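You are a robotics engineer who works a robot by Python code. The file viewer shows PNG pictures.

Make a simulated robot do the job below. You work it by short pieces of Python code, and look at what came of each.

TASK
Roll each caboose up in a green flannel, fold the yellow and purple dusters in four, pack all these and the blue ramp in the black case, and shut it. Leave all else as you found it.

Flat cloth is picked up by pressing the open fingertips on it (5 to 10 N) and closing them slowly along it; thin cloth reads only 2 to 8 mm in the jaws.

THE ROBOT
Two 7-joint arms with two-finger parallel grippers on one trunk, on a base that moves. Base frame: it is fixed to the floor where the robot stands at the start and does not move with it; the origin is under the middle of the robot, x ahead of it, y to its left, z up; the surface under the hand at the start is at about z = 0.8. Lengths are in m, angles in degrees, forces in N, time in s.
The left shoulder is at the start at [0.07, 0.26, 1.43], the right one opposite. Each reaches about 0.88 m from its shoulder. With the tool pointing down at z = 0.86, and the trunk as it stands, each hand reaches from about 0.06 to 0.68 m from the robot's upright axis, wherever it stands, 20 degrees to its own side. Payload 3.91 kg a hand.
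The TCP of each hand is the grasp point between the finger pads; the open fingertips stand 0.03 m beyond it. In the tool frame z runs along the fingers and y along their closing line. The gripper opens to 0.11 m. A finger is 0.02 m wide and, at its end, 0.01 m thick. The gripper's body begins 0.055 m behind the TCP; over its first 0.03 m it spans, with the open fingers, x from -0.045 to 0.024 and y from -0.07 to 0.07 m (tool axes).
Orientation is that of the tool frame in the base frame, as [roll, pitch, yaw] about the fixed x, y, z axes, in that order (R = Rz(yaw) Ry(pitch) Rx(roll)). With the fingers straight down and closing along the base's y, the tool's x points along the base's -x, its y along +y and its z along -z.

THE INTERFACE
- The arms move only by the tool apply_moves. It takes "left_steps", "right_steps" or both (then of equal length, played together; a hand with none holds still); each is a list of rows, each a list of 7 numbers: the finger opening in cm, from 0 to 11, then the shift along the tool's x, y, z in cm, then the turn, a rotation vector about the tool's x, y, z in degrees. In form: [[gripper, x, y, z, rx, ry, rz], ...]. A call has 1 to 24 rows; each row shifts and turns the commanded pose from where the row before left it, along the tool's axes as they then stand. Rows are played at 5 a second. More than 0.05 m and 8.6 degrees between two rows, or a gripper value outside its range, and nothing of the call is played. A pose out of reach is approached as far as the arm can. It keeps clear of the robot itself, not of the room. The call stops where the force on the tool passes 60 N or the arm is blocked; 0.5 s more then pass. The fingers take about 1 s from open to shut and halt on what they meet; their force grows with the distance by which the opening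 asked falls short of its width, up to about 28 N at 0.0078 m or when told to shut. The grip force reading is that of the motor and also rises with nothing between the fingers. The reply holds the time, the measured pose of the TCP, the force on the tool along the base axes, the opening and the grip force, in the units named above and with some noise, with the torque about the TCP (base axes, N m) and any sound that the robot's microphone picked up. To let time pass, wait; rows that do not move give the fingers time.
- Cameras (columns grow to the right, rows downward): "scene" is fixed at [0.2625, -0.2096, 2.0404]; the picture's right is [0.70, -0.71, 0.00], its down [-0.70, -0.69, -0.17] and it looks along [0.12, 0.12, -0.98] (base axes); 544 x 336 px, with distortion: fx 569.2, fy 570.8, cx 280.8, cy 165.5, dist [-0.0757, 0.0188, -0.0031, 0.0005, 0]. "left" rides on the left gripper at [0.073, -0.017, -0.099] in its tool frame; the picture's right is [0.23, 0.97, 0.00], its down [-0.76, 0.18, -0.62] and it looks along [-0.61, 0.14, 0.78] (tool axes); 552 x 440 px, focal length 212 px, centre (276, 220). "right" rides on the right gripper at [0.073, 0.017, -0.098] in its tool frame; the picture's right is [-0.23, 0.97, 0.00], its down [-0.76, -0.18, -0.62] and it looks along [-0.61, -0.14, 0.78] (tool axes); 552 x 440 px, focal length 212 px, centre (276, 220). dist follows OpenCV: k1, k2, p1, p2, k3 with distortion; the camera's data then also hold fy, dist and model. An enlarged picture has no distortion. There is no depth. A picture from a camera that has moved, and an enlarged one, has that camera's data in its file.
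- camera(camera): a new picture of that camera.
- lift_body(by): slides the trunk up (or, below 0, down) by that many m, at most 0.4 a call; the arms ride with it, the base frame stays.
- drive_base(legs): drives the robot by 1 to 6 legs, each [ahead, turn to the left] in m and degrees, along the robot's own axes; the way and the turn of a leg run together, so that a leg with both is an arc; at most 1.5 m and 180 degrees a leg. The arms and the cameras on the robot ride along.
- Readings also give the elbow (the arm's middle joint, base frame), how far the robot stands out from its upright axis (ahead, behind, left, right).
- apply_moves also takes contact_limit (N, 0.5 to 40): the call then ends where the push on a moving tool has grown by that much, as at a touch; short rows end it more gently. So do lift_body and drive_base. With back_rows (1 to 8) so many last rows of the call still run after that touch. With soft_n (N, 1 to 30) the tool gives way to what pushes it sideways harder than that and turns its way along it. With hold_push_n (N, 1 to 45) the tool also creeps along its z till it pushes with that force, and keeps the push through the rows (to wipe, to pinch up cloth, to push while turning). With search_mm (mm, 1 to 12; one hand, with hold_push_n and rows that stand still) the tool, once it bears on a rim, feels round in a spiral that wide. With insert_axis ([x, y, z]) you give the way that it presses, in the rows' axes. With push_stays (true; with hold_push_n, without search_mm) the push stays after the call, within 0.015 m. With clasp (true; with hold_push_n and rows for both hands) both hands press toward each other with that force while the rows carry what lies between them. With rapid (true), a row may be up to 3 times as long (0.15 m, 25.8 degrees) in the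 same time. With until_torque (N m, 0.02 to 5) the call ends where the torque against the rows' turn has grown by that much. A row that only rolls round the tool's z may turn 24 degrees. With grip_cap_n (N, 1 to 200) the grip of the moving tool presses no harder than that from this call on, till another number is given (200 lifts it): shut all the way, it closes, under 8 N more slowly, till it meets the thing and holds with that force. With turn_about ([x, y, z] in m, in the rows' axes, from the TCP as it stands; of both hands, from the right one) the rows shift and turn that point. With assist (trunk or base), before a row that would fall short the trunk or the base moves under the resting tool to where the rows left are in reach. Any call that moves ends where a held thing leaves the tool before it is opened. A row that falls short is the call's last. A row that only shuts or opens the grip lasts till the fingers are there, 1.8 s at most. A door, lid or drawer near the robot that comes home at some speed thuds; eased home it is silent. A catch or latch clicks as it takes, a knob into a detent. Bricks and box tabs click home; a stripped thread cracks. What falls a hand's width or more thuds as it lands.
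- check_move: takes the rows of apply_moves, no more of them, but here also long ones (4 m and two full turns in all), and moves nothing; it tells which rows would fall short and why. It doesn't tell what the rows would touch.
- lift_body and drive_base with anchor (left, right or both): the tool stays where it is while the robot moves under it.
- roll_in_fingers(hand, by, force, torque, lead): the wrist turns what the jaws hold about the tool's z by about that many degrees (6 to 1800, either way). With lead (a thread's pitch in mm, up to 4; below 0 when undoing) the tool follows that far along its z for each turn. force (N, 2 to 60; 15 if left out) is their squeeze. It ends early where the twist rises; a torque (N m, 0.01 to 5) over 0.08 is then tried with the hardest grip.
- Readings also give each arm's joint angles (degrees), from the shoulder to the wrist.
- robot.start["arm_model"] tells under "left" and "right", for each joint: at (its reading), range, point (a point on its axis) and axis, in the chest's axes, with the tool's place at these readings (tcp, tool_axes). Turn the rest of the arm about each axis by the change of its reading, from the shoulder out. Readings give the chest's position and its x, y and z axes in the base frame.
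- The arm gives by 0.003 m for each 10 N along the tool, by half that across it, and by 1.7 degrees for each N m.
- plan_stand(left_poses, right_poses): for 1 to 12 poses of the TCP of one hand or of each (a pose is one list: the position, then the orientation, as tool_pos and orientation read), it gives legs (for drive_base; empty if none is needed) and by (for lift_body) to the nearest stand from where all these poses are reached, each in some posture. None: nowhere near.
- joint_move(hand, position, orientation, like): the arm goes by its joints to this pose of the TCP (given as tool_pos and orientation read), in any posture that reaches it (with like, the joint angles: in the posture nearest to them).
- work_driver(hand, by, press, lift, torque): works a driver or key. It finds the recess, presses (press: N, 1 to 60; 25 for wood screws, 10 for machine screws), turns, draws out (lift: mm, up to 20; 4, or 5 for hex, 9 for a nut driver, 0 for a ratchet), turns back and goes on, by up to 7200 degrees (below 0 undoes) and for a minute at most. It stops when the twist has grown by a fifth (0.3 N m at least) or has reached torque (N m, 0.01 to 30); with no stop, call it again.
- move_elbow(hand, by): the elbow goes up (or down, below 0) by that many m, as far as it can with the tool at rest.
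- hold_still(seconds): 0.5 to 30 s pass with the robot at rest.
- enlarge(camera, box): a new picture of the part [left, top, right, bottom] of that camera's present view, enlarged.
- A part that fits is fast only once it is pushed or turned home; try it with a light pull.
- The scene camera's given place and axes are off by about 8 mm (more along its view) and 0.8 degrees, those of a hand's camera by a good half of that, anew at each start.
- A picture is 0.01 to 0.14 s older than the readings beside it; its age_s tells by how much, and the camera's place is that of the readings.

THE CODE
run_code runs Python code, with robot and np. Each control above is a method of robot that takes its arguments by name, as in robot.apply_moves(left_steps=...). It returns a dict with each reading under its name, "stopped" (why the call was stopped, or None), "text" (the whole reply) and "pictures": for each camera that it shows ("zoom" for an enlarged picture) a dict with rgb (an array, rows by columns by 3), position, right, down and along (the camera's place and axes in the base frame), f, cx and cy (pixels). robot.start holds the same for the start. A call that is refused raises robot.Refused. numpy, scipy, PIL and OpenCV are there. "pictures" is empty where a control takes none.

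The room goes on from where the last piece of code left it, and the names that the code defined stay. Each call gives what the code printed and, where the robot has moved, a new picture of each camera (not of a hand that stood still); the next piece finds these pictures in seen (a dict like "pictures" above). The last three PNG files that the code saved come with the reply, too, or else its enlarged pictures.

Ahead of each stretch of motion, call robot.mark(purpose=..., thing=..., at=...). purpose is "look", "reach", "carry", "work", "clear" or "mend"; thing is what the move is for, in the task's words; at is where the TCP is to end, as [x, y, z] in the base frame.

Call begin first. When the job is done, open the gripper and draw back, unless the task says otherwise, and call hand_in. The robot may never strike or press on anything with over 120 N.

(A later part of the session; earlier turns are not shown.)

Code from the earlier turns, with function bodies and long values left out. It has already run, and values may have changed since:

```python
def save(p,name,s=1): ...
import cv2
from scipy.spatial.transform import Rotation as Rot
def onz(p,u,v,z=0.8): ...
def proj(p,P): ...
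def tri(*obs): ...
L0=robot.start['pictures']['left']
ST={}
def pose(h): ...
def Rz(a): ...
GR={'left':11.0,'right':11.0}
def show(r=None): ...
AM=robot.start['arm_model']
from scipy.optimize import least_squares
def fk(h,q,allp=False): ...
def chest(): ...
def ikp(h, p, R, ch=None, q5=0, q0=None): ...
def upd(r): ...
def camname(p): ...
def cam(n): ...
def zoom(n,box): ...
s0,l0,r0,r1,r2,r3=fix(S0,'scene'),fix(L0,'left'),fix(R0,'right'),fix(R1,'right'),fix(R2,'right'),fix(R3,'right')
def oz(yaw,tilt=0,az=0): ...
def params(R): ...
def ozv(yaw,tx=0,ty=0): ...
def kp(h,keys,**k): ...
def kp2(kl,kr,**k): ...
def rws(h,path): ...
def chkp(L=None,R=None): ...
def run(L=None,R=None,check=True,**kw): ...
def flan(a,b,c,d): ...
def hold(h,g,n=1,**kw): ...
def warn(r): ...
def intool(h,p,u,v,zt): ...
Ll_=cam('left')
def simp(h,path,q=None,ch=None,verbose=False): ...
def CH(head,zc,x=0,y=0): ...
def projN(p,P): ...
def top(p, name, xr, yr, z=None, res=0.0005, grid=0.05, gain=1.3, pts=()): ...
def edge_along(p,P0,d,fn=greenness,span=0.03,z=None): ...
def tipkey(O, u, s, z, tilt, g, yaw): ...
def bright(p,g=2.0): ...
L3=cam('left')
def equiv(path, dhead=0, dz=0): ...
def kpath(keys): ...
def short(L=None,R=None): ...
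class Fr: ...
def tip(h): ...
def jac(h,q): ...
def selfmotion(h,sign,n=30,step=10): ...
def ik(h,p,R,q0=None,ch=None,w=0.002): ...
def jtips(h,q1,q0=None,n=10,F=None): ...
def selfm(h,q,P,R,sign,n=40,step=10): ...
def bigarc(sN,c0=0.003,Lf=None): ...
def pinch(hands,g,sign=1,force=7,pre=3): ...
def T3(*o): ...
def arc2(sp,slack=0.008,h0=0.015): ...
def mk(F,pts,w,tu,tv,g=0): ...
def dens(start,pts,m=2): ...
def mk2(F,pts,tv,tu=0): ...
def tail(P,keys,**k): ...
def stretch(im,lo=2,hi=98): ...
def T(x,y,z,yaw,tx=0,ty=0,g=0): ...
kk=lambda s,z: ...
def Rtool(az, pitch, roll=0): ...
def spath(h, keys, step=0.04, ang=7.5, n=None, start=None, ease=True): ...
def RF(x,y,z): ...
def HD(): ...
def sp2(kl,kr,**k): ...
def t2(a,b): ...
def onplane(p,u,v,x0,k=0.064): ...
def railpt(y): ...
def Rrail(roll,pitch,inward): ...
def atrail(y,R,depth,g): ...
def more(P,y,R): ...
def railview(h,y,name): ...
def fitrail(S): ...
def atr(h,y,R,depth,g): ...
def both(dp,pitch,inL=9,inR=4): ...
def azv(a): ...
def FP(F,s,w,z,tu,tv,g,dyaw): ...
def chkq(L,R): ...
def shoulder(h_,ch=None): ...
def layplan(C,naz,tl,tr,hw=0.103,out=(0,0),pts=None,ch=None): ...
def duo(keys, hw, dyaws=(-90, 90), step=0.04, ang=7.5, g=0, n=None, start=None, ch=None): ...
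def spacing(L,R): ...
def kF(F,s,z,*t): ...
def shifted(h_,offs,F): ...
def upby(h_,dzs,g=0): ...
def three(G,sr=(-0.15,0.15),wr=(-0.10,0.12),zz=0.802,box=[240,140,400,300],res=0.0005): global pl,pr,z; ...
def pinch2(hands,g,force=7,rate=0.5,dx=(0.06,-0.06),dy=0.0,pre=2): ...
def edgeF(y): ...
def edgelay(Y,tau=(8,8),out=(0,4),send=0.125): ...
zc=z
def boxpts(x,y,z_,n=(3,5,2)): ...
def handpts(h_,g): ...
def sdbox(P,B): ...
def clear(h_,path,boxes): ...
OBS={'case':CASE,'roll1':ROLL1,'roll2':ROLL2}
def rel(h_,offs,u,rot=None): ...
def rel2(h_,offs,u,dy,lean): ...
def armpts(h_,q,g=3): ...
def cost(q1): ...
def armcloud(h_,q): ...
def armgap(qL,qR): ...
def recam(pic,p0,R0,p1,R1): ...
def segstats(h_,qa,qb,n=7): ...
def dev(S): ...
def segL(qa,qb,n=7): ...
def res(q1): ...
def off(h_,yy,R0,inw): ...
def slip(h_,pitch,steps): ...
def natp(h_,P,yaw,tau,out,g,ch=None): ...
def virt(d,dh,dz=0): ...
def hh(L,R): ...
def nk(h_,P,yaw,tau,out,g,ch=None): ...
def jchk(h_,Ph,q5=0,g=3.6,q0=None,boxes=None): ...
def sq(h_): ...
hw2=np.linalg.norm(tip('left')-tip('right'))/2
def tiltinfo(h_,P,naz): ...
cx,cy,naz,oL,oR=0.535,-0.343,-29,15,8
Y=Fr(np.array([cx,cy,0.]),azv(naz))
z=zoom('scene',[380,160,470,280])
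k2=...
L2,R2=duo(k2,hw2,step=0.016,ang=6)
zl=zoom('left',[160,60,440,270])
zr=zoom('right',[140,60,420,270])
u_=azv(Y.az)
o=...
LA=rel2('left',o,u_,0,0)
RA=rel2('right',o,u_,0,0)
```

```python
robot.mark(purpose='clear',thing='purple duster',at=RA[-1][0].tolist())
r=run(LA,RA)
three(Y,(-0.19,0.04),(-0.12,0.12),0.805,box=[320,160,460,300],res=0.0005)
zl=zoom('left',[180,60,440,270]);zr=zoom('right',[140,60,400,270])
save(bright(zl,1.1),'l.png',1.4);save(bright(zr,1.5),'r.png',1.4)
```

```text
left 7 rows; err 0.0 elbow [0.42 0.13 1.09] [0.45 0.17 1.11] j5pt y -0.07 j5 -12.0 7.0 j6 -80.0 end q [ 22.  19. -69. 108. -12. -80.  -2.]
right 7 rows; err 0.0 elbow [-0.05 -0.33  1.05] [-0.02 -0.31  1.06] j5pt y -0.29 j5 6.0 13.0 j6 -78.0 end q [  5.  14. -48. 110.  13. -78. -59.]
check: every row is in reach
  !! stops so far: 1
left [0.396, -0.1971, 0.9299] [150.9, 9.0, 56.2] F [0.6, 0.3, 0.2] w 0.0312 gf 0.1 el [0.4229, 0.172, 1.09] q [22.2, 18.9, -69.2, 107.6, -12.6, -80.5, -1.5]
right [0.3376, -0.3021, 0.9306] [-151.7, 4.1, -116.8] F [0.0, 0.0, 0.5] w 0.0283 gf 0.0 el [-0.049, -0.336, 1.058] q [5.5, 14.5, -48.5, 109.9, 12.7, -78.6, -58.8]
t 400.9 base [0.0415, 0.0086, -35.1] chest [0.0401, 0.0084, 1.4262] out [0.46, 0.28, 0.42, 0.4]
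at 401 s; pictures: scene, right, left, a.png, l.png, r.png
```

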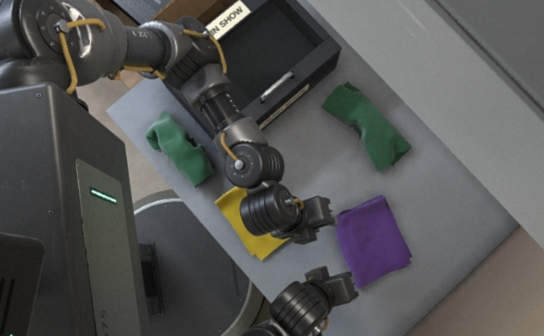

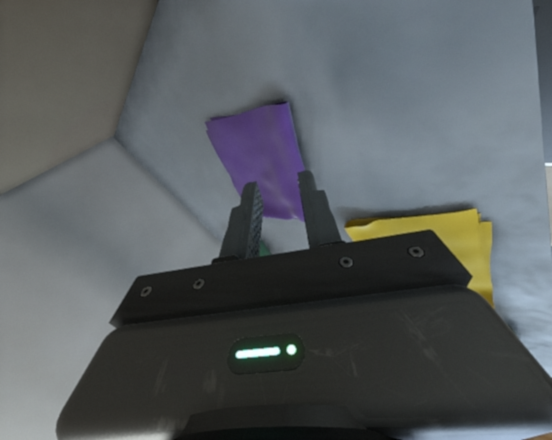

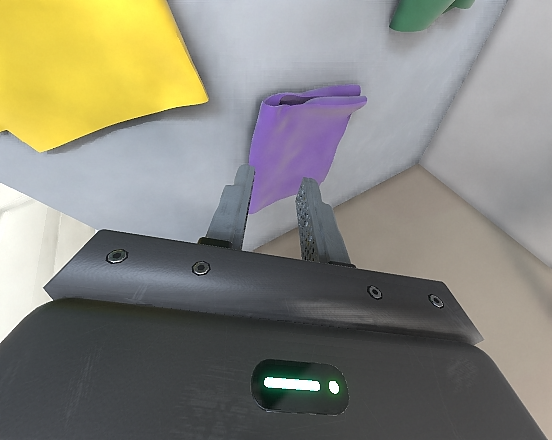

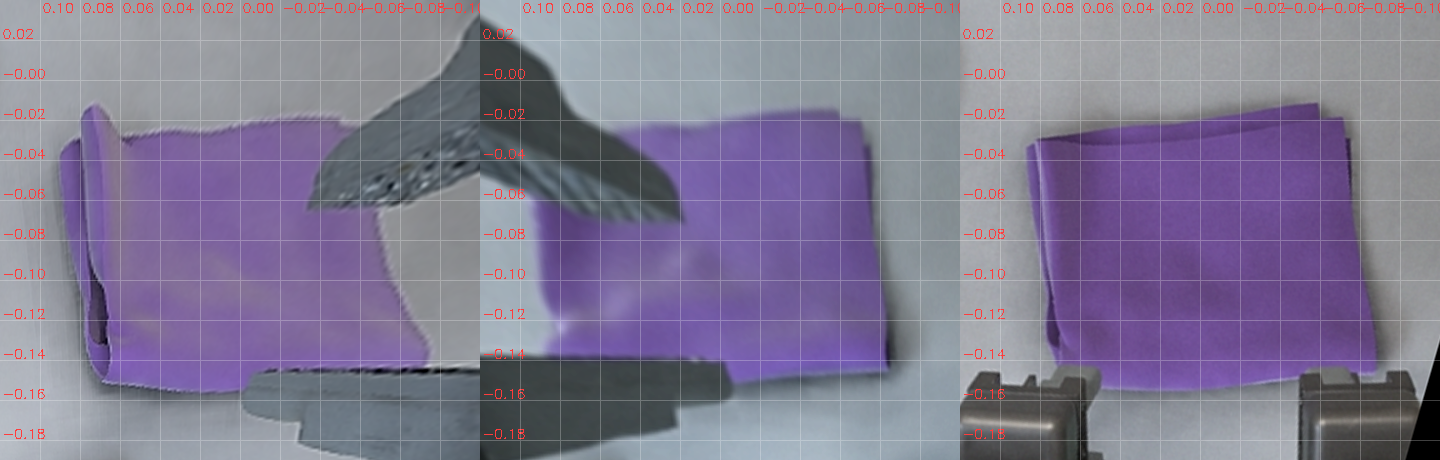

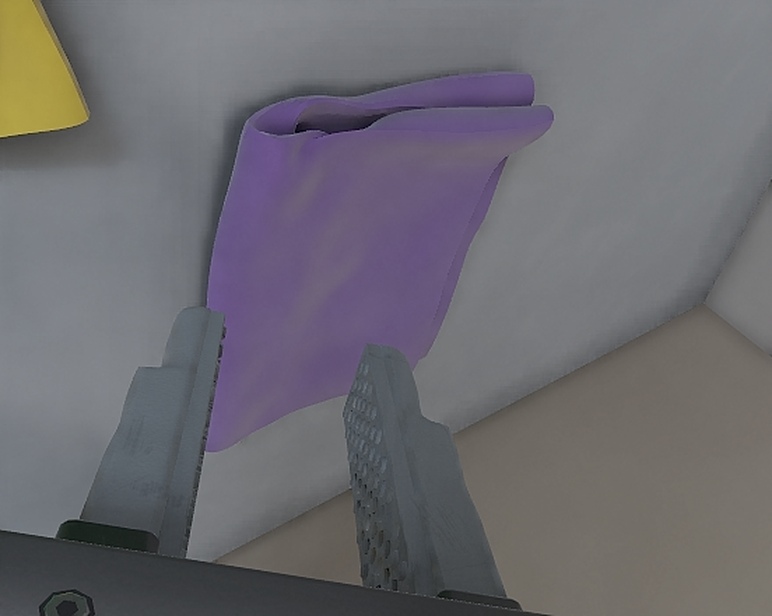

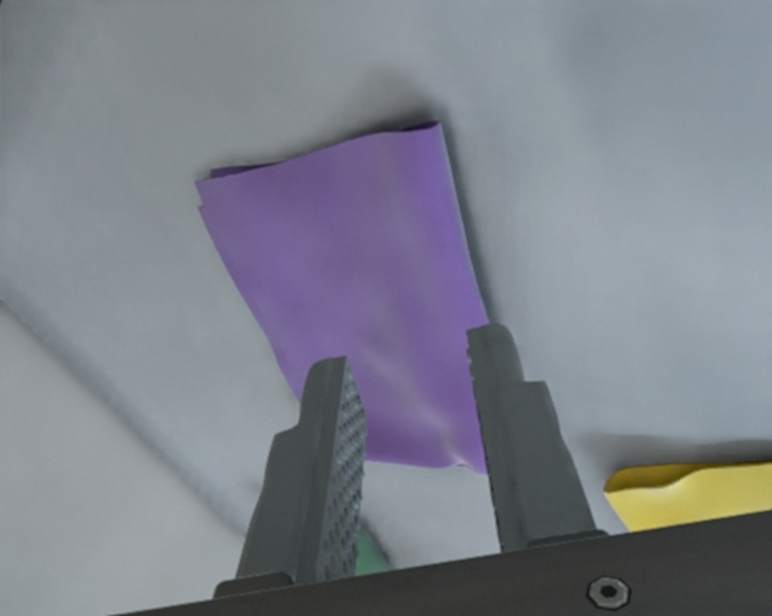

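```python
PUR=Fr(Y.P(-0.087,0.001,0),azv(-24.5));print(PUR.O)
OBS['purple']=(np.array([*PUR.O[:2],0.806]),-24.5,np.array([0.068,0.082,0.009]))
save(bright(zc,2.0),'c0.png',1.8)
z=zoom('scene',[230,30,350,140]);save(bright(z,2.2),'c1.png',1.8)
pl=cam('left');pr=cam('right');save(np.hstack([bright(pl,1.5),bright(pr,2)]),'a.png')
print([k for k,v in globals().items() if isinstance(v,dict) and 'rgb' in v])
```

```text
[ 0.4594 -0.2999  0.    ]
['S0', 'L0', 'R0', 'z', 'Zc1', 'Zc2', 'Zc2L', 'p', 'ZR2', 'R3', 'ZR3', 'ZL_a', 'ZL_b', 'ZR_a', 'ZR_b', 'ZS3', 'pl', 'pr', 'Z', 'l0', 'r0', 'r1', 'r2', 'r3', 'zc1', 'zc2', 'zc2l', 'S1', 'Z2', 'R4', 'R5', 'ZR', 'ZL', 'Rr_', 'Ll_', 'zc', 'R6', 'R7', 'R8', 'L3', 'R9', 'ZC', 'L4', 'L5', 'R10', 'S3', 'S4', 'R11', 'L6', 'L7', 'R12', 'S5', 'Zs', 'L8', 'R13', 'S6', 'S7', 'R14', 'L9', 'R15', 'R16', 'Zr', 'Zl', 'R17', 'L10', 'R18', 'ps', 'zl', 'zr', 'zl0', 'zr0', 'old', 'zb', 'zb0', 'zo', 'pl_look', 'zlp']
at 401 s; pictures: c0.png, c1.png, a.png
```

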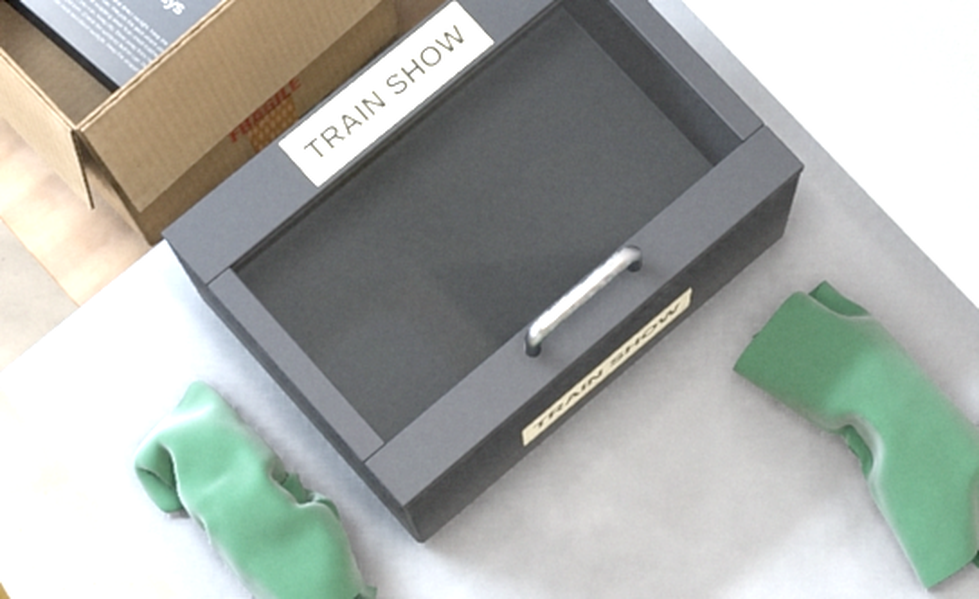

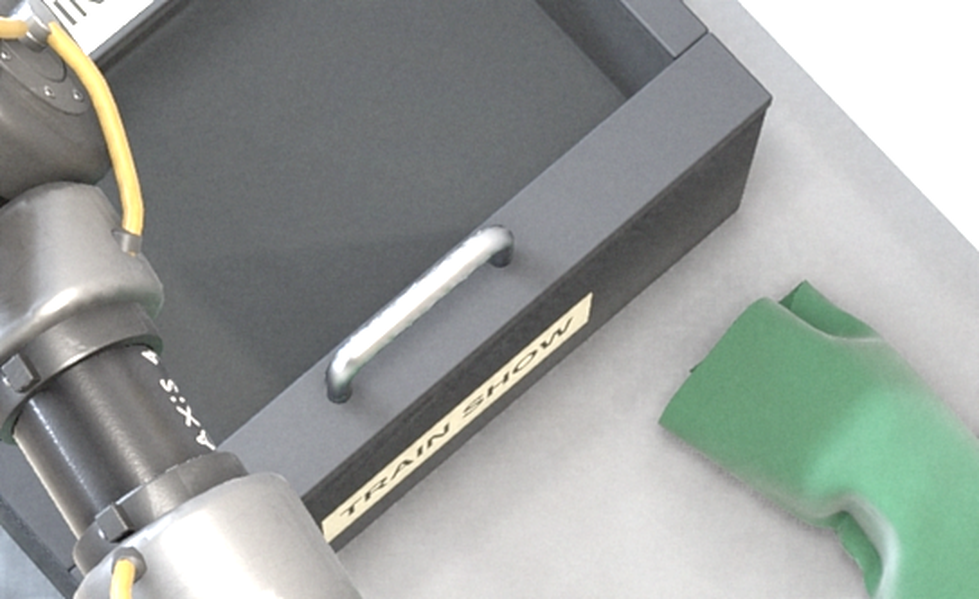

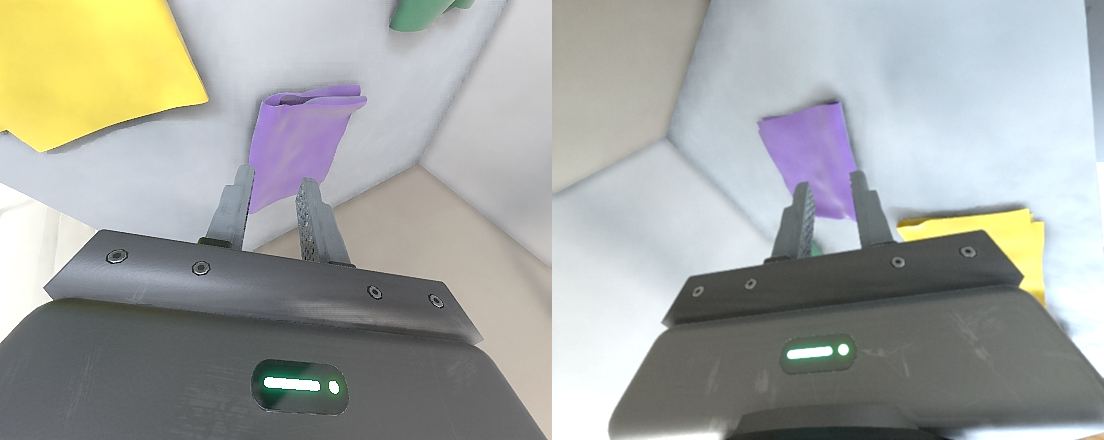

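```python
cands=[]
for k,v in list(globals().items()):
    if isinstance(v,dict) and 'rgb' in v and 'position' in v:
        H,W=v['rgb'].shape[:2];o=[]
        for nm,P in(('bl',(0.38,0.262,0.91)),('handle',(0.53,0.052,0.94)),('fl',(0.369,0.041,0.91))):
            try:
                uv=proj(v,np.array(P));d=(np.array(P)-v['position'])@v['along']
                if d>0.02 and 0<=uv[0]<W and 0<=uv[1]<H:o.append((nm,int(uv[0]),int(uv[1]),round(v['f']/d)))
            except Exception as e:pass
        if o and v['position'][2]<1.9:print(k,np.round(v['position'],2),o)
```

```text
L0 [0.5  0.02 1.16] [('handle', 307, 100, 1084)]
R0 [ 0.15 -0.21  1.03] [('handle', 546, 367, 802)]
pr [ 0.24 -0.35  1.01] [('bl', 462, 434, 561), ('handle', 325, 373, 537), ('fl', 424, 384, 730)]
l0 [0.51 0.02 1.16] [('handle', 309, 95, 1095)]
r0 [ 0.15 -0.21  1.04] [('handle', 536, 359, 768)]
r1 [ 0.16 -0.21  1.02] [('handle', 470, 250, 631), ('fl', 544, 171, 1007)]
R4 [ 0.52 -0.23  1.  ] [('bl', 522, 416, 727), ('handle', 395, 392, 1029)]
Ll_ [0.3  0.02 0.99] [('bl', 177, 395, 1080), ('fl', 134, 154, 2390)]
R6 [ 0.42 -0.42  0.97] [('bl', 391, 439, 474), ('fl', 403, 421, 677)]
R8 [ 0.52 -0.43  0.95] [('fl', 493, 437, 749)]
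L3 [ 0.29 -0.06  1.09] [('bl', 276, 362, 671), ('handle', 109, 263, 897), ('fl', 250, 234, 971)]
R9 [ 0.5  -0.41  1.  ] [('bl', 423, 415, 469), ('handle', 346, 421, 639), ('fl', 448, 385, 664)]
L4 [ 0.46 -0.19  0.94] [('fl', 346, 436, 1249)]
L5 [ 0.58 -0.1   0.93] [('bl', 375, 399, 710)]
R10 [ 0.54 -0.26  0.95] [('bl', 480, 439, 676)]
R11 [ 0.24 -0.26  0.95] [('bl', 300, 377, 486), ('handle', 182, 332, 602), ('fl', 271, 346, 741)]
L6 [0.29 0.04 0.97] [('bl', 132, 363, 1212)]
L7 [ 0.51 -0.12  1.  ] [('bl', 322, 393, 681), ('handle', 208, 344, 1411), ('fl', 413, 323, 1203)]
R12 [ 0.43 -0.41  1.  ] [('bl', 394, 419, 466), ('handle', 303, 409, 603), ('fl', 407, 394, 662)]
L8 [ 0.51 -0.16  0.94] [('fl', 415, 426, 1332)]
R13 [ 0.43 -0.41  1.  ] [('bl', 394, 419, 466), ('handle', 303, 409, 604), ('fl', 407, 394, 663)]
R14 [ 0.35 -0.21  0.94] [('fl', 390, 426, 1274)]
L9 [ 0.31 -0.14  0.93] [('fl', 184, 422, 1624)]
R16 [ 0.36 -0.27  1.  ] [('bl', 401, 403, 572), ('handle', 269, 401, 761), ('fl', 389, 359, 863)]
R17 [ 0.4  -0.25  0.96] [('fl', 459, 430, 1167)]
L10 [ 0.45 -0.07  1.03] [('bl', 342, 395, 777), ('handle', 181, 296, 1407), ('fl', 409, 273, 1378)]
R18 [ 0.45 -0.28  1.13] [('bl', 532, 389, 636), ('handle', 399, 305, 671)]
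at 401 s; pictures: none, as the robot has not moved
```

```python
f2=lambda p,g=1.8:cv2.resize(bright(p,g),None,fx=1.5,fy=1.5,interpolation=cv2.INTER_CUBIC)
save(np.hstack([f2(L0,1.3),f2(L3)]),'a.png');save(np.hstack([f2(r1,2.2),f2(Ll_)]),'b.png')
```

```text
at 401 s; pictures: a.png, b.png
```

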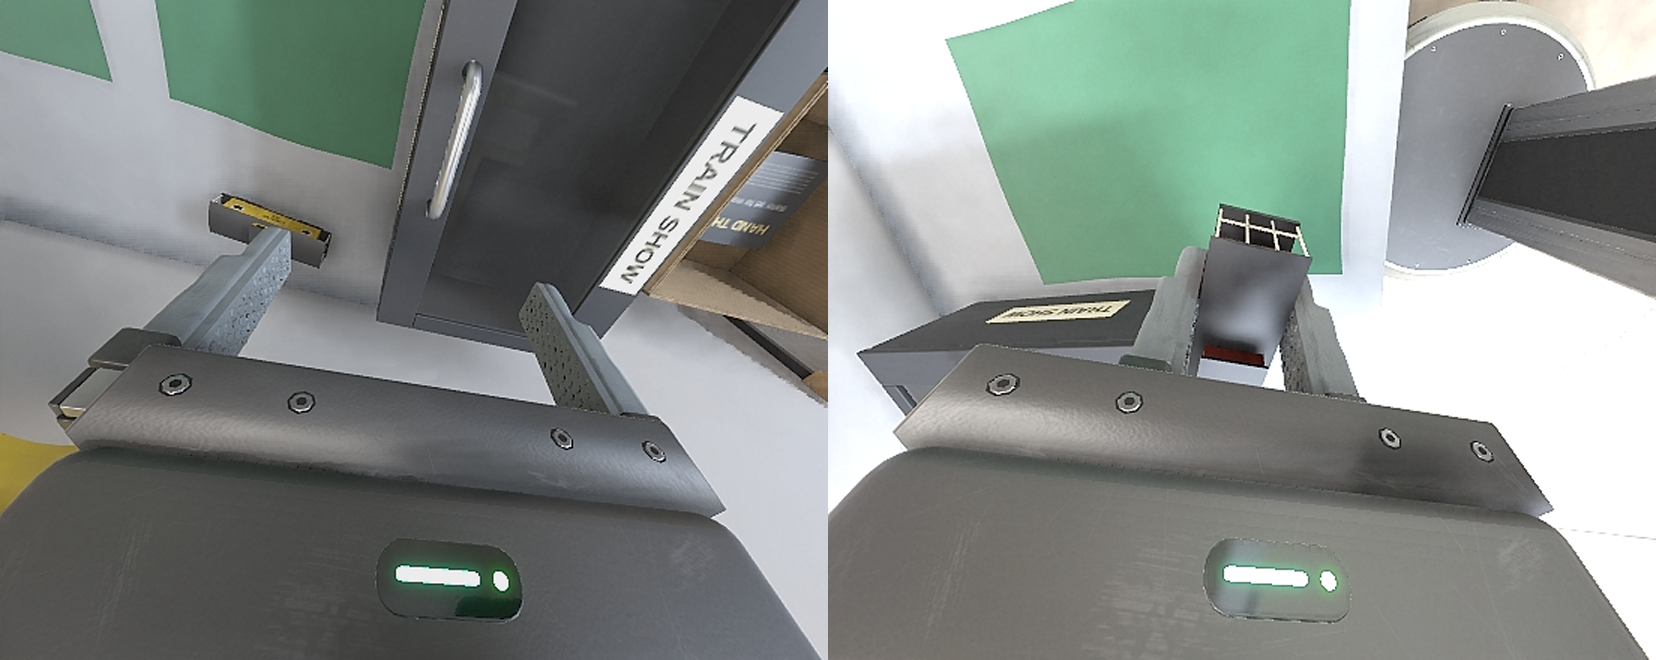

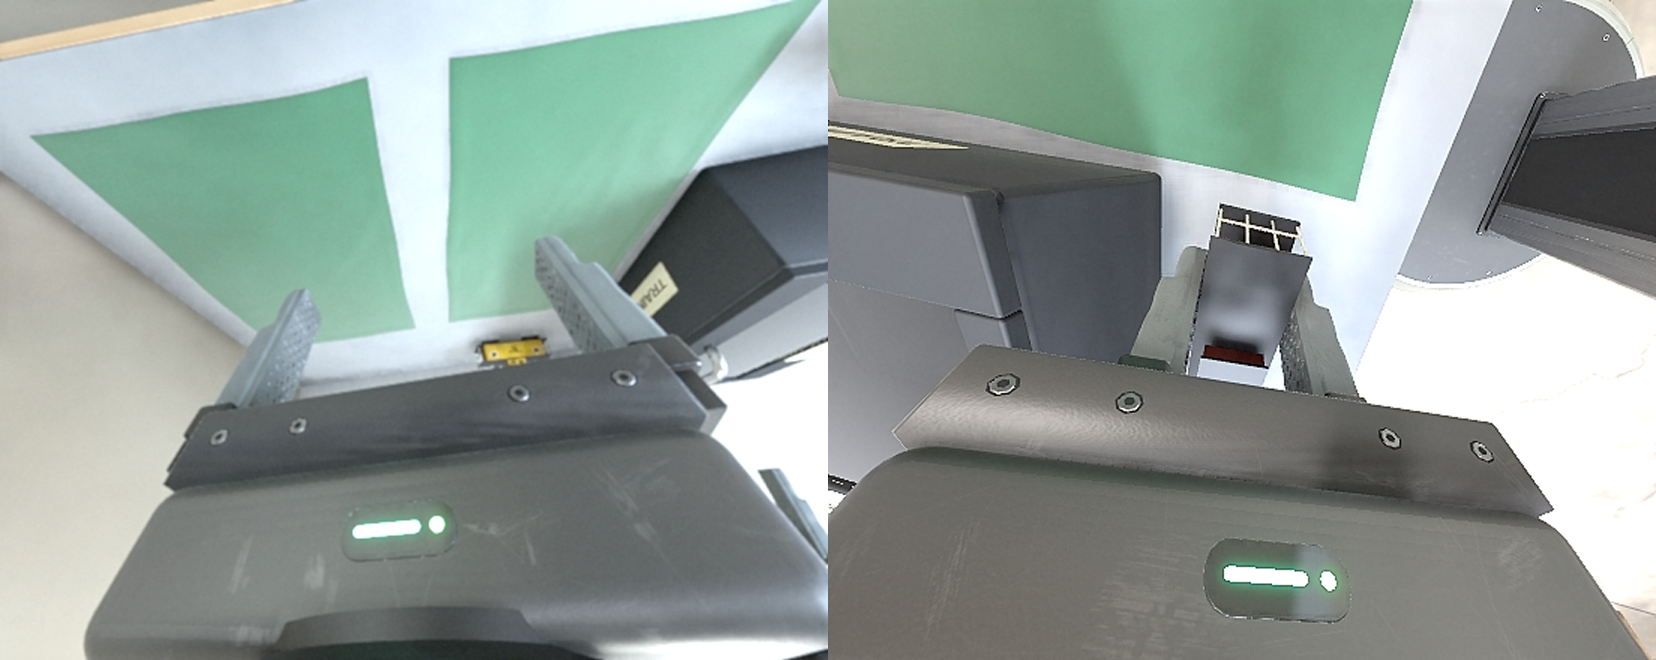

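```python
z=zoom('scene',[230,30,350,140]);k=1.8
for nm,u,v,zz in(('FR top',771,97,0.914),('FR bottom',738,210,0.799),('foot far',503,257,0.914),('foot near',338,393,0.914),('bar far',490,238,0.940),('bar near',347,360,0.940),('rail joint',707,31,0.914)):
    print(nm,onz(z,u/k,v/k,zz).round(4))
for nm,u,v,zz in(('FL top',406,502,0.914),('BL top',162,236,0.914),('FR top',803,166,0.914),('FL bottom',422,541,0.799)):
    print(nm,onz(zc,u/k,v/k,zz).round(4))
# handle in the first pictures
for nm,(u,v) in dict(footA=(468,70),footB=(433,205),barA=(473,80),barB=(437,203)).items():
    print(nm,[onz(L0,u/1.5,v/1.5,zz).round(4).tolist() for zz in(0.914,0.93,0.94)])
save(cv2.resize(bright(L0,1.2)[20:170,250:350],None,fx=5,fy=5,interpolation=cv2.INTER_CUBIC),'a.png')
print(AM['left']['range'])
```

```text
FR top [0.6884 0.0214 0.914 ]
FR bottom [0.6854 0.02   0.799 ]
foot far [0.5711 0.0487 0.914 ]
foot near [0.4898 0.055  0.914 ]
bar far [0.566  0.0514 0.94  ]
bar near [0.496  0.0555 0.94  ]
rail joint [0.6903 0.0571 0.914 ]
FL top [0.3724 0.042  0.914 ]
BL top [0.3828 0.2636 0.914 ]
FR top [0.688  0.0213 0.914 ]
FL bottom [0.3718 0.0416 0.799 ]
footA [[0.4914, 0.0466, 0.914], [0.4921, 0.0446, 0.93], [0.4925, 0.0434, 0.94]]
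footB [[0.5728, 0.0468, 0.914], [0.5682, 0.0448, 0.93], [0.5653, 0.0435, 0.94]]
barA [[0.4952, 0.0512, 0.914], [0.4956, 0.0489, 0.93], [0.4959, 0.0474, 0.94]]
barB [[0.5707, 0.0494, 0.914], [0.5662, 0.0472, 0.93], [0.5634, 0.0458, 0.94]]
[[-66.0, 170.0], [-23.0, 147.0], [-147.0, 147.0], [2.0, 144.0], [-84.0, 84.0], [-115.0, 115.0], [-172.0, 172.0]]
at 401 s; pictures: a.png
```

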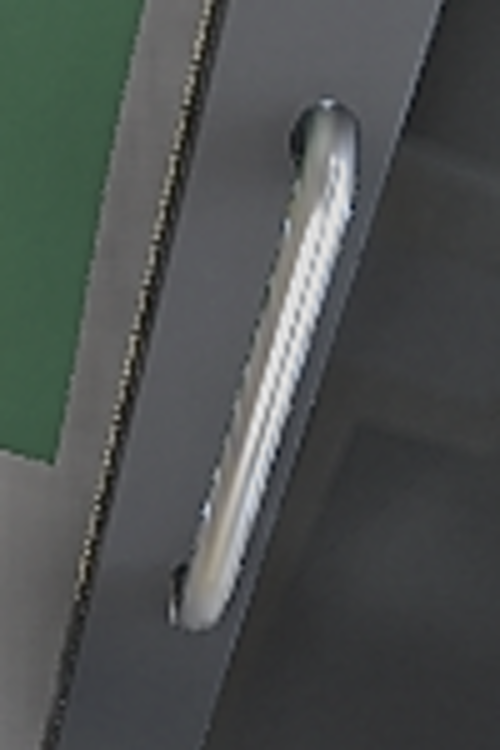

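```python
CF=Fr(np.array([0.5356,0.1428,0.]),azv(-3.7));uC=azv(-3.7);vC=azv(86.3)
LID=dict(hinge=CF.P(0,0.111,0.909),bar=np.array([0.5305,0.052,0.943]))
def rotu(a):return Rot.from_rotvec(np.radians(a)*uC).as_matrix()
def lidpose(th,p,beta,g,back=0.0,depth=0.018,ds=0.0):
    pr_=np.radians(p);zt=np.cos(pr_)*uC-np.sin(pr_)*np.array([0,0,1.]);xt=np.sin(pr_)*uC+np.cos(pr_)*np.array([0,0,1.])
    R=rotu(-(th-beta))@np.c_[xt,np.cross(zt,xt),zt]
    b=LID['hinge']+rotu(-th)@(LID['bar']+ds*uC-LID['hinge'])
    return (b-(depth+back)*R[:,2],R,g)
def lidbox_d(P,th):
    Q=(P-LID['hinge'])@rotu(-th)+LID['hinge']
    return sdbox(Q,(CF.P(0,0,0.9095),-3.7,np.array([0.160,0.112,0.0047])))
def stand(x,y,h,cz=1.426):return (np.array([x,y,cz]),Rz(h))
def asnow(P,ch):
    c,C=chest();M_=C@ch[1].T;return [(c+M_@(a-ch[0]),M_@B,g) for a,B,g in P]
def armcloud(h_,q,ch):
    a,B,pts=fk(h_,q,True);pts=(ch[1]@pts.T).T+ch[0]
    return np.array([pts[3]+(pts[5]-pts[3])*t for t in np.linspace(0,1,8)]+[pts[1]+(pts[3]-pts[1])*t for t in np.linspace(0,1,8)])
for st_ in((-0.08,0.20,-10),(-0.08,0.20,0),(0.0,0.2,-15),(0.04,0.2,0),(-0.05,0.12,-10)):
  for p0,p1,b0,b1 in((55,45,-15,15),(50,40,0,0)):
    ch=stand(*st_);ths=np.linspace(0,105,8)
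    P=[lidpose(t,p0+(p1-p0)*t/105,b0+(b1-b0)*t/105,0.9) for t in ths]
    q,e,ea,pts=ikp('left',P[0][0],P[0][1],ch=ch,q5=0);q0=q;Q=[];dl=[];er=[]
    for t,a in zip(ths,P):
        q,e,ea,pts=ik('left',a[0],a[1],q,ch=ch);Q.append(q);er.append(e);dl.append(lidbox_d(armcloud('left',q,ch),t).min())
    print(st_,(p0,p1,b0,b1),'err',round(max(er),4),'arm-lid',round(min(dl),3),'\n   q0',q0.round(),'q1',Q[-1].round(),'elbow end',pts[3].round(2))
```

```text
(-0.08, 0.2, -10) (55, 45, -15, 15) err 0.0 arm-lid 0.172 
   q0 [  32.   -3.  -51.   70.   -0.  -63. -115.] q1 [  8.  15.  15.  93. -54.   1. -71.] elbow end [0.13 0.53 1.07]
(-0.08, 0.2, -10) (50, 40, 0, 0) err 0.0 arm-lid 0.163 
   q0 [  43.   -4.  -71.   63.   -0.  -72. -104.] q1 [  4.  26. -11.  94. -15.  16. -52.] elbow end [0.11 0.6  1.09]
(-0.08, 0.2, 0) (55, 45, -15, 15) err 0.0 arm-lid 0.172 
   q0 [  36.  -15.  -53.   55.   -0.  -56. -121.] q1 [ 18.   5.  12.  82. -62.  -4. -80.] elbow end [0.13 0.5  1.08]
(-0.08, 0.2, 0) (50, 40, 0, 0) err 0.0 arm-lid 0.163 
   q0 [  44.  -17.  -74.   47.   -0.  -63. -108.] q1 [ 14.  16. -13.  84. -28.  15. -60.] elbow end [0.11 0.56 1.08]
(0.0, 0.2, -15) (55, 45, -15, 15) err 0.0 arm-lid 0.172 
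   q0 [ 31.   8. -66.  89.  -0. -74. -96.] q1 [-12.  44. -17. 113.  -2.   8. -54.] elbow end [0.18 0.69 1.15]
(0.0, 0.2, -15) (50, 40, 0, 0) err 0.0 arm-lid 0.163 
   q0 [ 40.   5. -80.  83.  -0. -86. -92.] q1 [  7.  54. -61. 108.  43.  12. -37.] elbow end [0.25 0.7  1.18]
(0.04, 0.2, 0) (55, 45, -15, 15) err 0.0 arm-lid 0.172 
   q0 [  33.   -5.  -75.   81.   -0.  -70. -100.] q1 [  2.  34. -25. 110. -17.   4. -58.] elbow end [0.15 0.66 1.11]
(0.04, 0.2, 0) (50, 40, 0, 0) err 0.0 arm-lid 0.163 
   q0 [ 40. -10. -88.  74.  -0. -81. -95.] q1 [ 13.  42. -58. 106.  22.  12. -43.] elbow end [0.19 0.69 1.14]
(-0.05, 0.12, -10) (55, 45, -15, 15) err 0.0 arm-lid 0.171 
   q0 [  23.    6.  -45.   88.   -0.  -68. -121.] q1 [  3.  19.  25.  94. -62.   8. -69.] elbow end [0.13 0.49 1.08]
(-0.05, 0.12, -10) (50, 40, 0, 0) err 0.0 arm-lid 0.163 
   q0 [  38.   10.  -73.   84.   -0.  -78. -102.] q1 [ -4.  36.  -9.  96. -10.  24. -44.] elbow end [0.11 0.58 1.12]
at 401 s; pictures: none, as the robot has not moved
```

```python
SP=(0.05,0.205,-2);ch=stand(*SP)
def RFc(ch,P):return (ch[1].T@(np.array(P)-ch[0]))[:2].round(3)
for nm,P,tau in(('yellow',(0.335,-0.092,0.806),0),('purple',(0.459,-0.30,0.806),0),('roll1',(0.644,-0.114,0.811),0),('roll2',(0.301,0.121,0.812),0),('near',(0.463,0.147,0.81),0),('far',(0.605,0.138,0.81),0),('far',(0.605,0.138,0.81),8),('near hi',(0.463,0.147,0.99),20),('far hi',(0.605,0.138,0.99),25),('roll2 hi',(0.31,0.12,0.99),15),('yellow hi',(0.34,-0.09,0.98),15)):
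    a=natp('right',np.array(P),86,tau,0,6,ch);q,e,ea,pts=ikp('right',a[0],a[1],ch=ch,q5=0)
    t=robot.check_move(right_steps=rws('right',asnow([a],ch)))['text']
    print(nm,RFc(ch,P),q.round(),round(e,4),'el',pts[3].round(2),'|',t[:150])
a=lidpose(0,55,-12,3,back=0.05);q,e,ea,pts=ikp('left',a[0],a[1],ch=ch,q5=0);print(a[0],q.round(),pts[3].round(2))
for q5 in(15,30,-15):
    q,e,ea,pts=ikp('left',a[0],a[1],ch=ch,q5=q5);print(q.round(),pts[3].round(2))
```

```text
yellow [ 0.295 -0.287] [-17.  -2.   6. 108.  -0. -90. -95.] 0.0 el [ 0.03 -0.04  1.06] | every row is in reach
purple [ 0.426 -0.49 ] [  11.    7.   32.   76.   -0.  -89. -121.] 0.0 el [ 0.21 -0.12  1.06] | every row is in reach
roll1 [ 0.605 -0.298] [ 35.   2.   3.  41.  -0. -76. -92.] 0.0 el [ 0.35 -0.08  1.13] | every row is in reach
roll2 [ 0.254 -0.075] [ -9.   9. -44. 105.  -0. -92. -43.] 0.0 el [ 0.07 -0.09  1.05] | every row is in reach
near [ 0.415 -0.044] [  9.  -5. -32.  80.  -0. -90. -56.] 0.0 el [ 0.2  -0.01  1.06] | every row is in reach
far [ 0.557 -0.048] [ 32. -13. -20.  43.  -0. -77. -64.] 0.0 el [0.33 0.03 1.13] | every row is in reach
far [ 0.557 -0.048] [ 25. -10. -21.  55.  -0. -74. -65.] 0.0 el [0.3  0.02 1.1 ] | every row is in reach
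near hi [ 0.415 -0.044] [   3.   -2.  -32.  120.   -0. -104.  -58.] 0.0 el [ 0.16 -0.03  1.05] | every row is in reach
far hi [ 0.557 -0.048] [ 17.  -7. -22.  99.   0. -92. -67.] 0.0 el [ 0.25 -0.    1.08] | every row is in reach
roll2 hi [ 0.263 -0.076] [ -10.   10.  -43.  139.   -0. -110.  -45.] 0.0 el [ 0.06 -0.1   1.05] | every row is in reach
yellow hi [ 0.3   -0.285] [ -21.   -2.    6.  142.    0. -106.  -94.] 0.0 el [ 0.   -0.04  1.06] | every row is in reach
[0.4923 0.0661 0.9975] [ 33.  -2. -78.  93.  -0. -84. -97.] [0.34 0.41 1.12]
[  32.   -3.  -80.   93.   15.  -84. -110.] [0.33 0.41 1.11]
[  31.   -4.  -81.   92.   30.  -84. -124.] [0.32 0.4  1.11]
[ 35.  -2. -76.  93. -15. -84. -84.] [0.35 0.41 1.12]
at 401 s; pictures: scene
```

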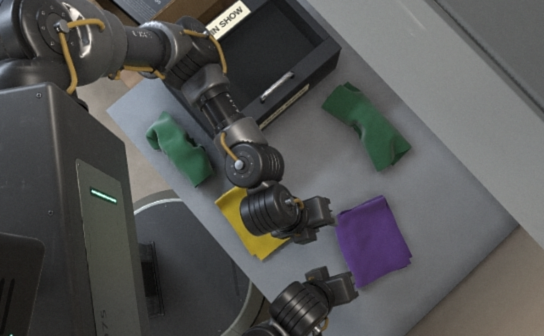

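```python
def legsim(s,legs,n=8):
    x,y,h=s;out=[]
    for d,a in legs:
        for i in range(n):
            hm=h+a/n/2;x+=d/n*np.cos(np.radians(hm));y+=d/n*np.sin(np.radians(hm));h+=a/n;out.append((x,y,h))
    return out
def basenow():return tuple(ST['robot x, y, heading'])
s0=basenow();print(s0)
f=lambda v:np.array(legsim(s0,[(v[0],0),(-0.10,35.1),(v[1],-2)])[-1][:2])-SP[:2]
v=least_squares(f,[-0.27,0.33]).x;print(v)
legsA=[[float(round(v[0],3)),0],[-0.10,35.1]]
def sweep(legs,boxes=None):
    s0=basenow();c,C=chest();S=legsim(s0,legs)
    for h_ in('left','right'):
        p,R_=pose(h_);el=np.array(ST[h_+'_elbow']);P=[];E=[]
        for x,y,h in S:
            M_=Rz(h-s0[2]);T=lambda a:np.array([x,y,0])+M_@(a-np.array([s0[0],s0[1],0]))
            P.append((T(p),M_@R_,GR[h_]));E.append(T(el))
        clear(h_,P,boxes or OBS);E=np.array(E);print('  elbow',E.min(0).round(2),E.max(0).round(2),'end tcp',P[-1][0].round(3))
    print('end',np.round(S[-1],3))
sweep(legsA)
chF=stand(*SP)
tL=asnow([lidpose(0,55,-12,3,back=0.06)],chF)[0];tR=asnow([natp('right',np.array([0.345,-0.13,0.92]),86,8,0,5,chF)],chF)[0]
print(tL[0],params(tL[1]),tR[0],params(tR[1]))
```

```text
(0.0415, 0.0086, -35.1)
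[-0.3005  0.3483]
left {'case': (0.099, 2), 'roll1': (0.191, 1), 'roll2': (0.092, 10), 'yellow': (0.082, 1), 'purple': (0.103, 1), 'wall': 0.263, 'minz': 0.8913}
  elbow [-0.08  0.19  1.09] [0.39 0.56 1.09] end tcp [0.11  0.246 0.93 ]
right {'case': (0.203, 13), 'roll1': (0.252, 1), 'roll2': (0.113, 14), 'yellow': (0.1, 4), 'purple': (0.109, 1), 'wall': 0.127, 'minz': 0.8926}
  elbow [-0.29 -0.31  1.06] [-0.08 -0.12  1.06] end tcp [0.123 0.127 0.931]
end [-0.298  0.211 -0.   ]
[ 0.3304 -0.3452  1.0056] (np.float64(146.89488743690129), np.float64(21.873765215318027), np.float64(-29.51352793994246)) [ 0.1007 -0.4302  0.9498] (np.float64(52.671583012039235), np.float64(5.076050397428243), np.float64(-6.163805961377302))
at 401 s; pictures: none, as the robot has not moved
```

```python
robot.mark(purpose='reach',thing='black case',at=[float(x) for x in lidpose(0,55,-12,3)[0]])
r=upd(robot.drive_base(legs=legsA));show(r);print(r.get('stopped'))
tL=asnow([lidpose(0,55,-12,3,back=0.06)],chF)[0];tR=asnow([natp('right',np.array([0.345,-0.13,0.92]),86,8,0,5,chF)],chF)[0]
print(tL[0],params(tL[1]),tR[0],params(tR[1]),params(pose('left')[1]),params(pose('right')[1]))
L,R=sp2([tL],[tR],step=0.035,ang=8)
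print(len(L),hh.__class__)
simp('left',L,verbose=True);simp('right',R);clear('left',L,OBS);clear('right',R,OBS);print(chkq(L,R))
```

```text
!! stops so far: 1
left [0.1087, 0.2528, 0.9303] [151.0, 8.9, 91.7] F [0.4, 1.0, -0.2] w 0.0312 gf 0.1 el [-0.085, 0.569, 1.09] q [22.0, 18.8, -68.9, 107.7, -12.7, -80.5, -1.7]
right [0.1218, 0.1331, 0.9306] [-151.8, 4.0, -81.4] F [0.1, -0.3, 0.3] w 0.0283 gf 0.1 el [-0.171, -0.12, 1.058] q [5.7, 14.6, -48.9, 109.9, 12.9, -78.7, -58.5]
t 405.2 base [-0.2989, 0.2105, 0.3] chest [-0.3006, 0.2126, 1.4262] out [0.46, 0.28, 0.42, 0.41]
None
[0.1412 0.0936 1.0056] (np.float64(-177.5911270926921), np.float64(34.955028323970296), np.float64(-11.29869533341903)) [ 0.0036 -0.109   0.9498] (np.float64(88.19005961284984), np.float64(7.718060279830415), np.float64(-2.0509559723082247)) (np.float64(-85.99397555788124), np.float64(29.336830384605683), np.float64(-7.257240673615827)) (np.float64(97.59488694614288), np.float64(27.35506049532356), np.float64(7.850282807841994))
14 <class 'function'>
1 [0.11  0.246 0.933] [ 23.  18. -69. 107. -14. -81.  -4.] 0.0 el [-0.08  0.56  1.09] j5pt [0.01 0.35 1.1 ]
2 [0.113 0.234 0.939] [ 25.  16. -70. 107. -17. -82.  -7.] 0.0 el [-0.07  0.55  1.09] j5pt [0.01 0.33 1.1 ]
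3 [0.115 0.222 0.945] [ 26.  15. -71. 106. -20. -83. -10.] 0.0 el [-0.06  0.54  1.1 ] j5pt [0.02 0.32 1.11]
4 [0.118 0.209 0.951] [ 27.  13. -71. 105. -23. -84. -14.] 0.0 el [-0.05  0.53  1.1 ] j5pt [0.03 0.31 1.11]
5 [0.12  0.197 0.957] [ 28.  11. -72. 104. -26. -85. -18.] 0.0 el [-0.04  0.52  1.1 ] j5pt [0.03 0.3  1.12]
6 [0.123 0.185 0.962] [ 29.   9. -72. 103. -29. -85. -22.] 0.0 el [-0.04  0.51  1.1 ] j5pt [0.03 0.29 1.13]
7 [0.125 0.173 0.968] [ 30.   7. -71. 102. -32. -86. -26.] 0.0 el [-0.03  0.49  1.1 ] j5pt [0.04 0.27 1.13]
8 [0.128 0.16  0.974] [ 31.   6. -71. 101. -35. -86. -30.] 0.0 el [-0.03  0.48  1.11] j5pt [0.04 0.26 1.14]
9 [0.13  0.148 0.98 ] [ 32.   4. -71.  99. -38. -86. -34.] 0.0 el [-0.02  0.47  1.11] j5pt [0.05 0.25 1.15]
10 [0.133 0.136 0.986] [ 33.   2. -71.  98. -42. -86. -38.] 0.0 el [-0.01  0.46  1.12] j5pt [0.05 0.24 1.15]
11 [0.135 0.124 0.991] [ 34.  -0. -71.  96. -45. -86. -42.] 0.0 el [-0.01  0.44  1.12] j5pt [0.06 0.22 1.16]
12 [0.138 0.111 0.997] [ 36.  -2. -71.  94. -48. -86. -46.] 0.0 el [-0.    0.43  1.13] j5pt [0.06 0.21 1.17]
13 [0.14  0.099 1.003] [ 37.  -4. -71.  93. -51. -85. -50.] 0.0 el [0.   0.42 1.13] j5pt [0.07 0.2  1.17]
14 [0.141 0.094 1.006] [ 38.  -5. -71.  92. -52. -85. -51.] 0.0 el [0.   0.41 1.14] j5pt [0.07 0.19 1.18]
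left 14 rows; err 0.0 elbow [-0.08  0.41  1.09] [0.   0.56 1.14] j5pt y 0.19 j5 -52.0 -14.0 j6 -86.0 end q [ 38.  -5. -71.  92. -52. -85. -51.]
right 14 rows; err 0.0 elbow [-0.32 -0.12  1.05] [-0.18 -0.09  1.06] j5pt y -0.08 j5 10.0 21.0 j6 -103.0 end q [ -19.    7.    0.  129.   21. -103. -105.]
left {'case': (0.217, 14), 'roll1': (0.454, 14), 'roll2': (0.141, 2), 'yellow': (0.221, 14), 'purple': (0.414, 14), 'wall': 0.503, 'minz': 0.895}
right {'case': (0.221, 1), 'roll1': (0.46, 1), 'roll2': (0.126, 1), 'yellow': (0.192, 4), 'purple': (0.401, 9), 'wall': 0.27, 'minz': 0.8934}
every row is in reach
at 405 s; pictures: scene, right, left
```

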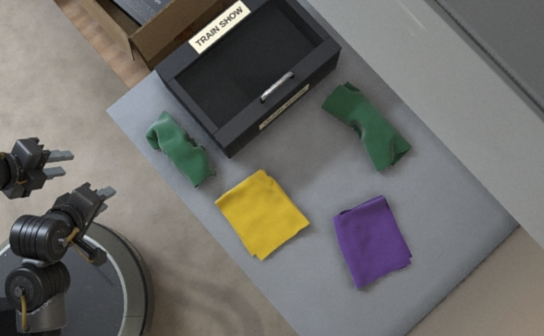

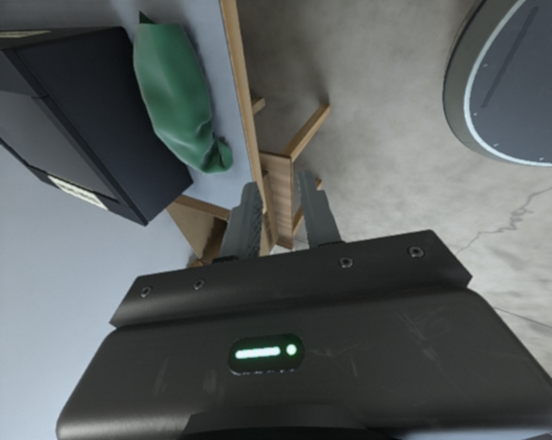

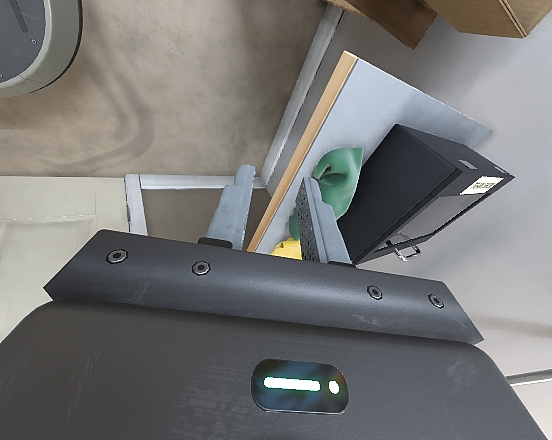

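```python
zh=zoom('left',[350,110,530,280]);save(bright(zh,1.8),'l.png',1.8)
zh2=zoom('left',[375,220,445,276]);save(bright(zh2,1.5),'l2.png',1.3)
zs1=zoom('scene',[130,0,430,200]);zs2=zoom('scene',[190,130,430,300]);zs3=zoom('scene',[130,90,240,200]);zs4=zoom('scene',[310,70,420,180])
top(cam('scene'),'t.png',(0.22,0.76),(-0.42,0.32),z=0.81,res=0.0006,grid=0.05,gain=1.3)
prb=cam('right')
```

```text
at 405 s; pictures: l.png, l2.png, t.png
```

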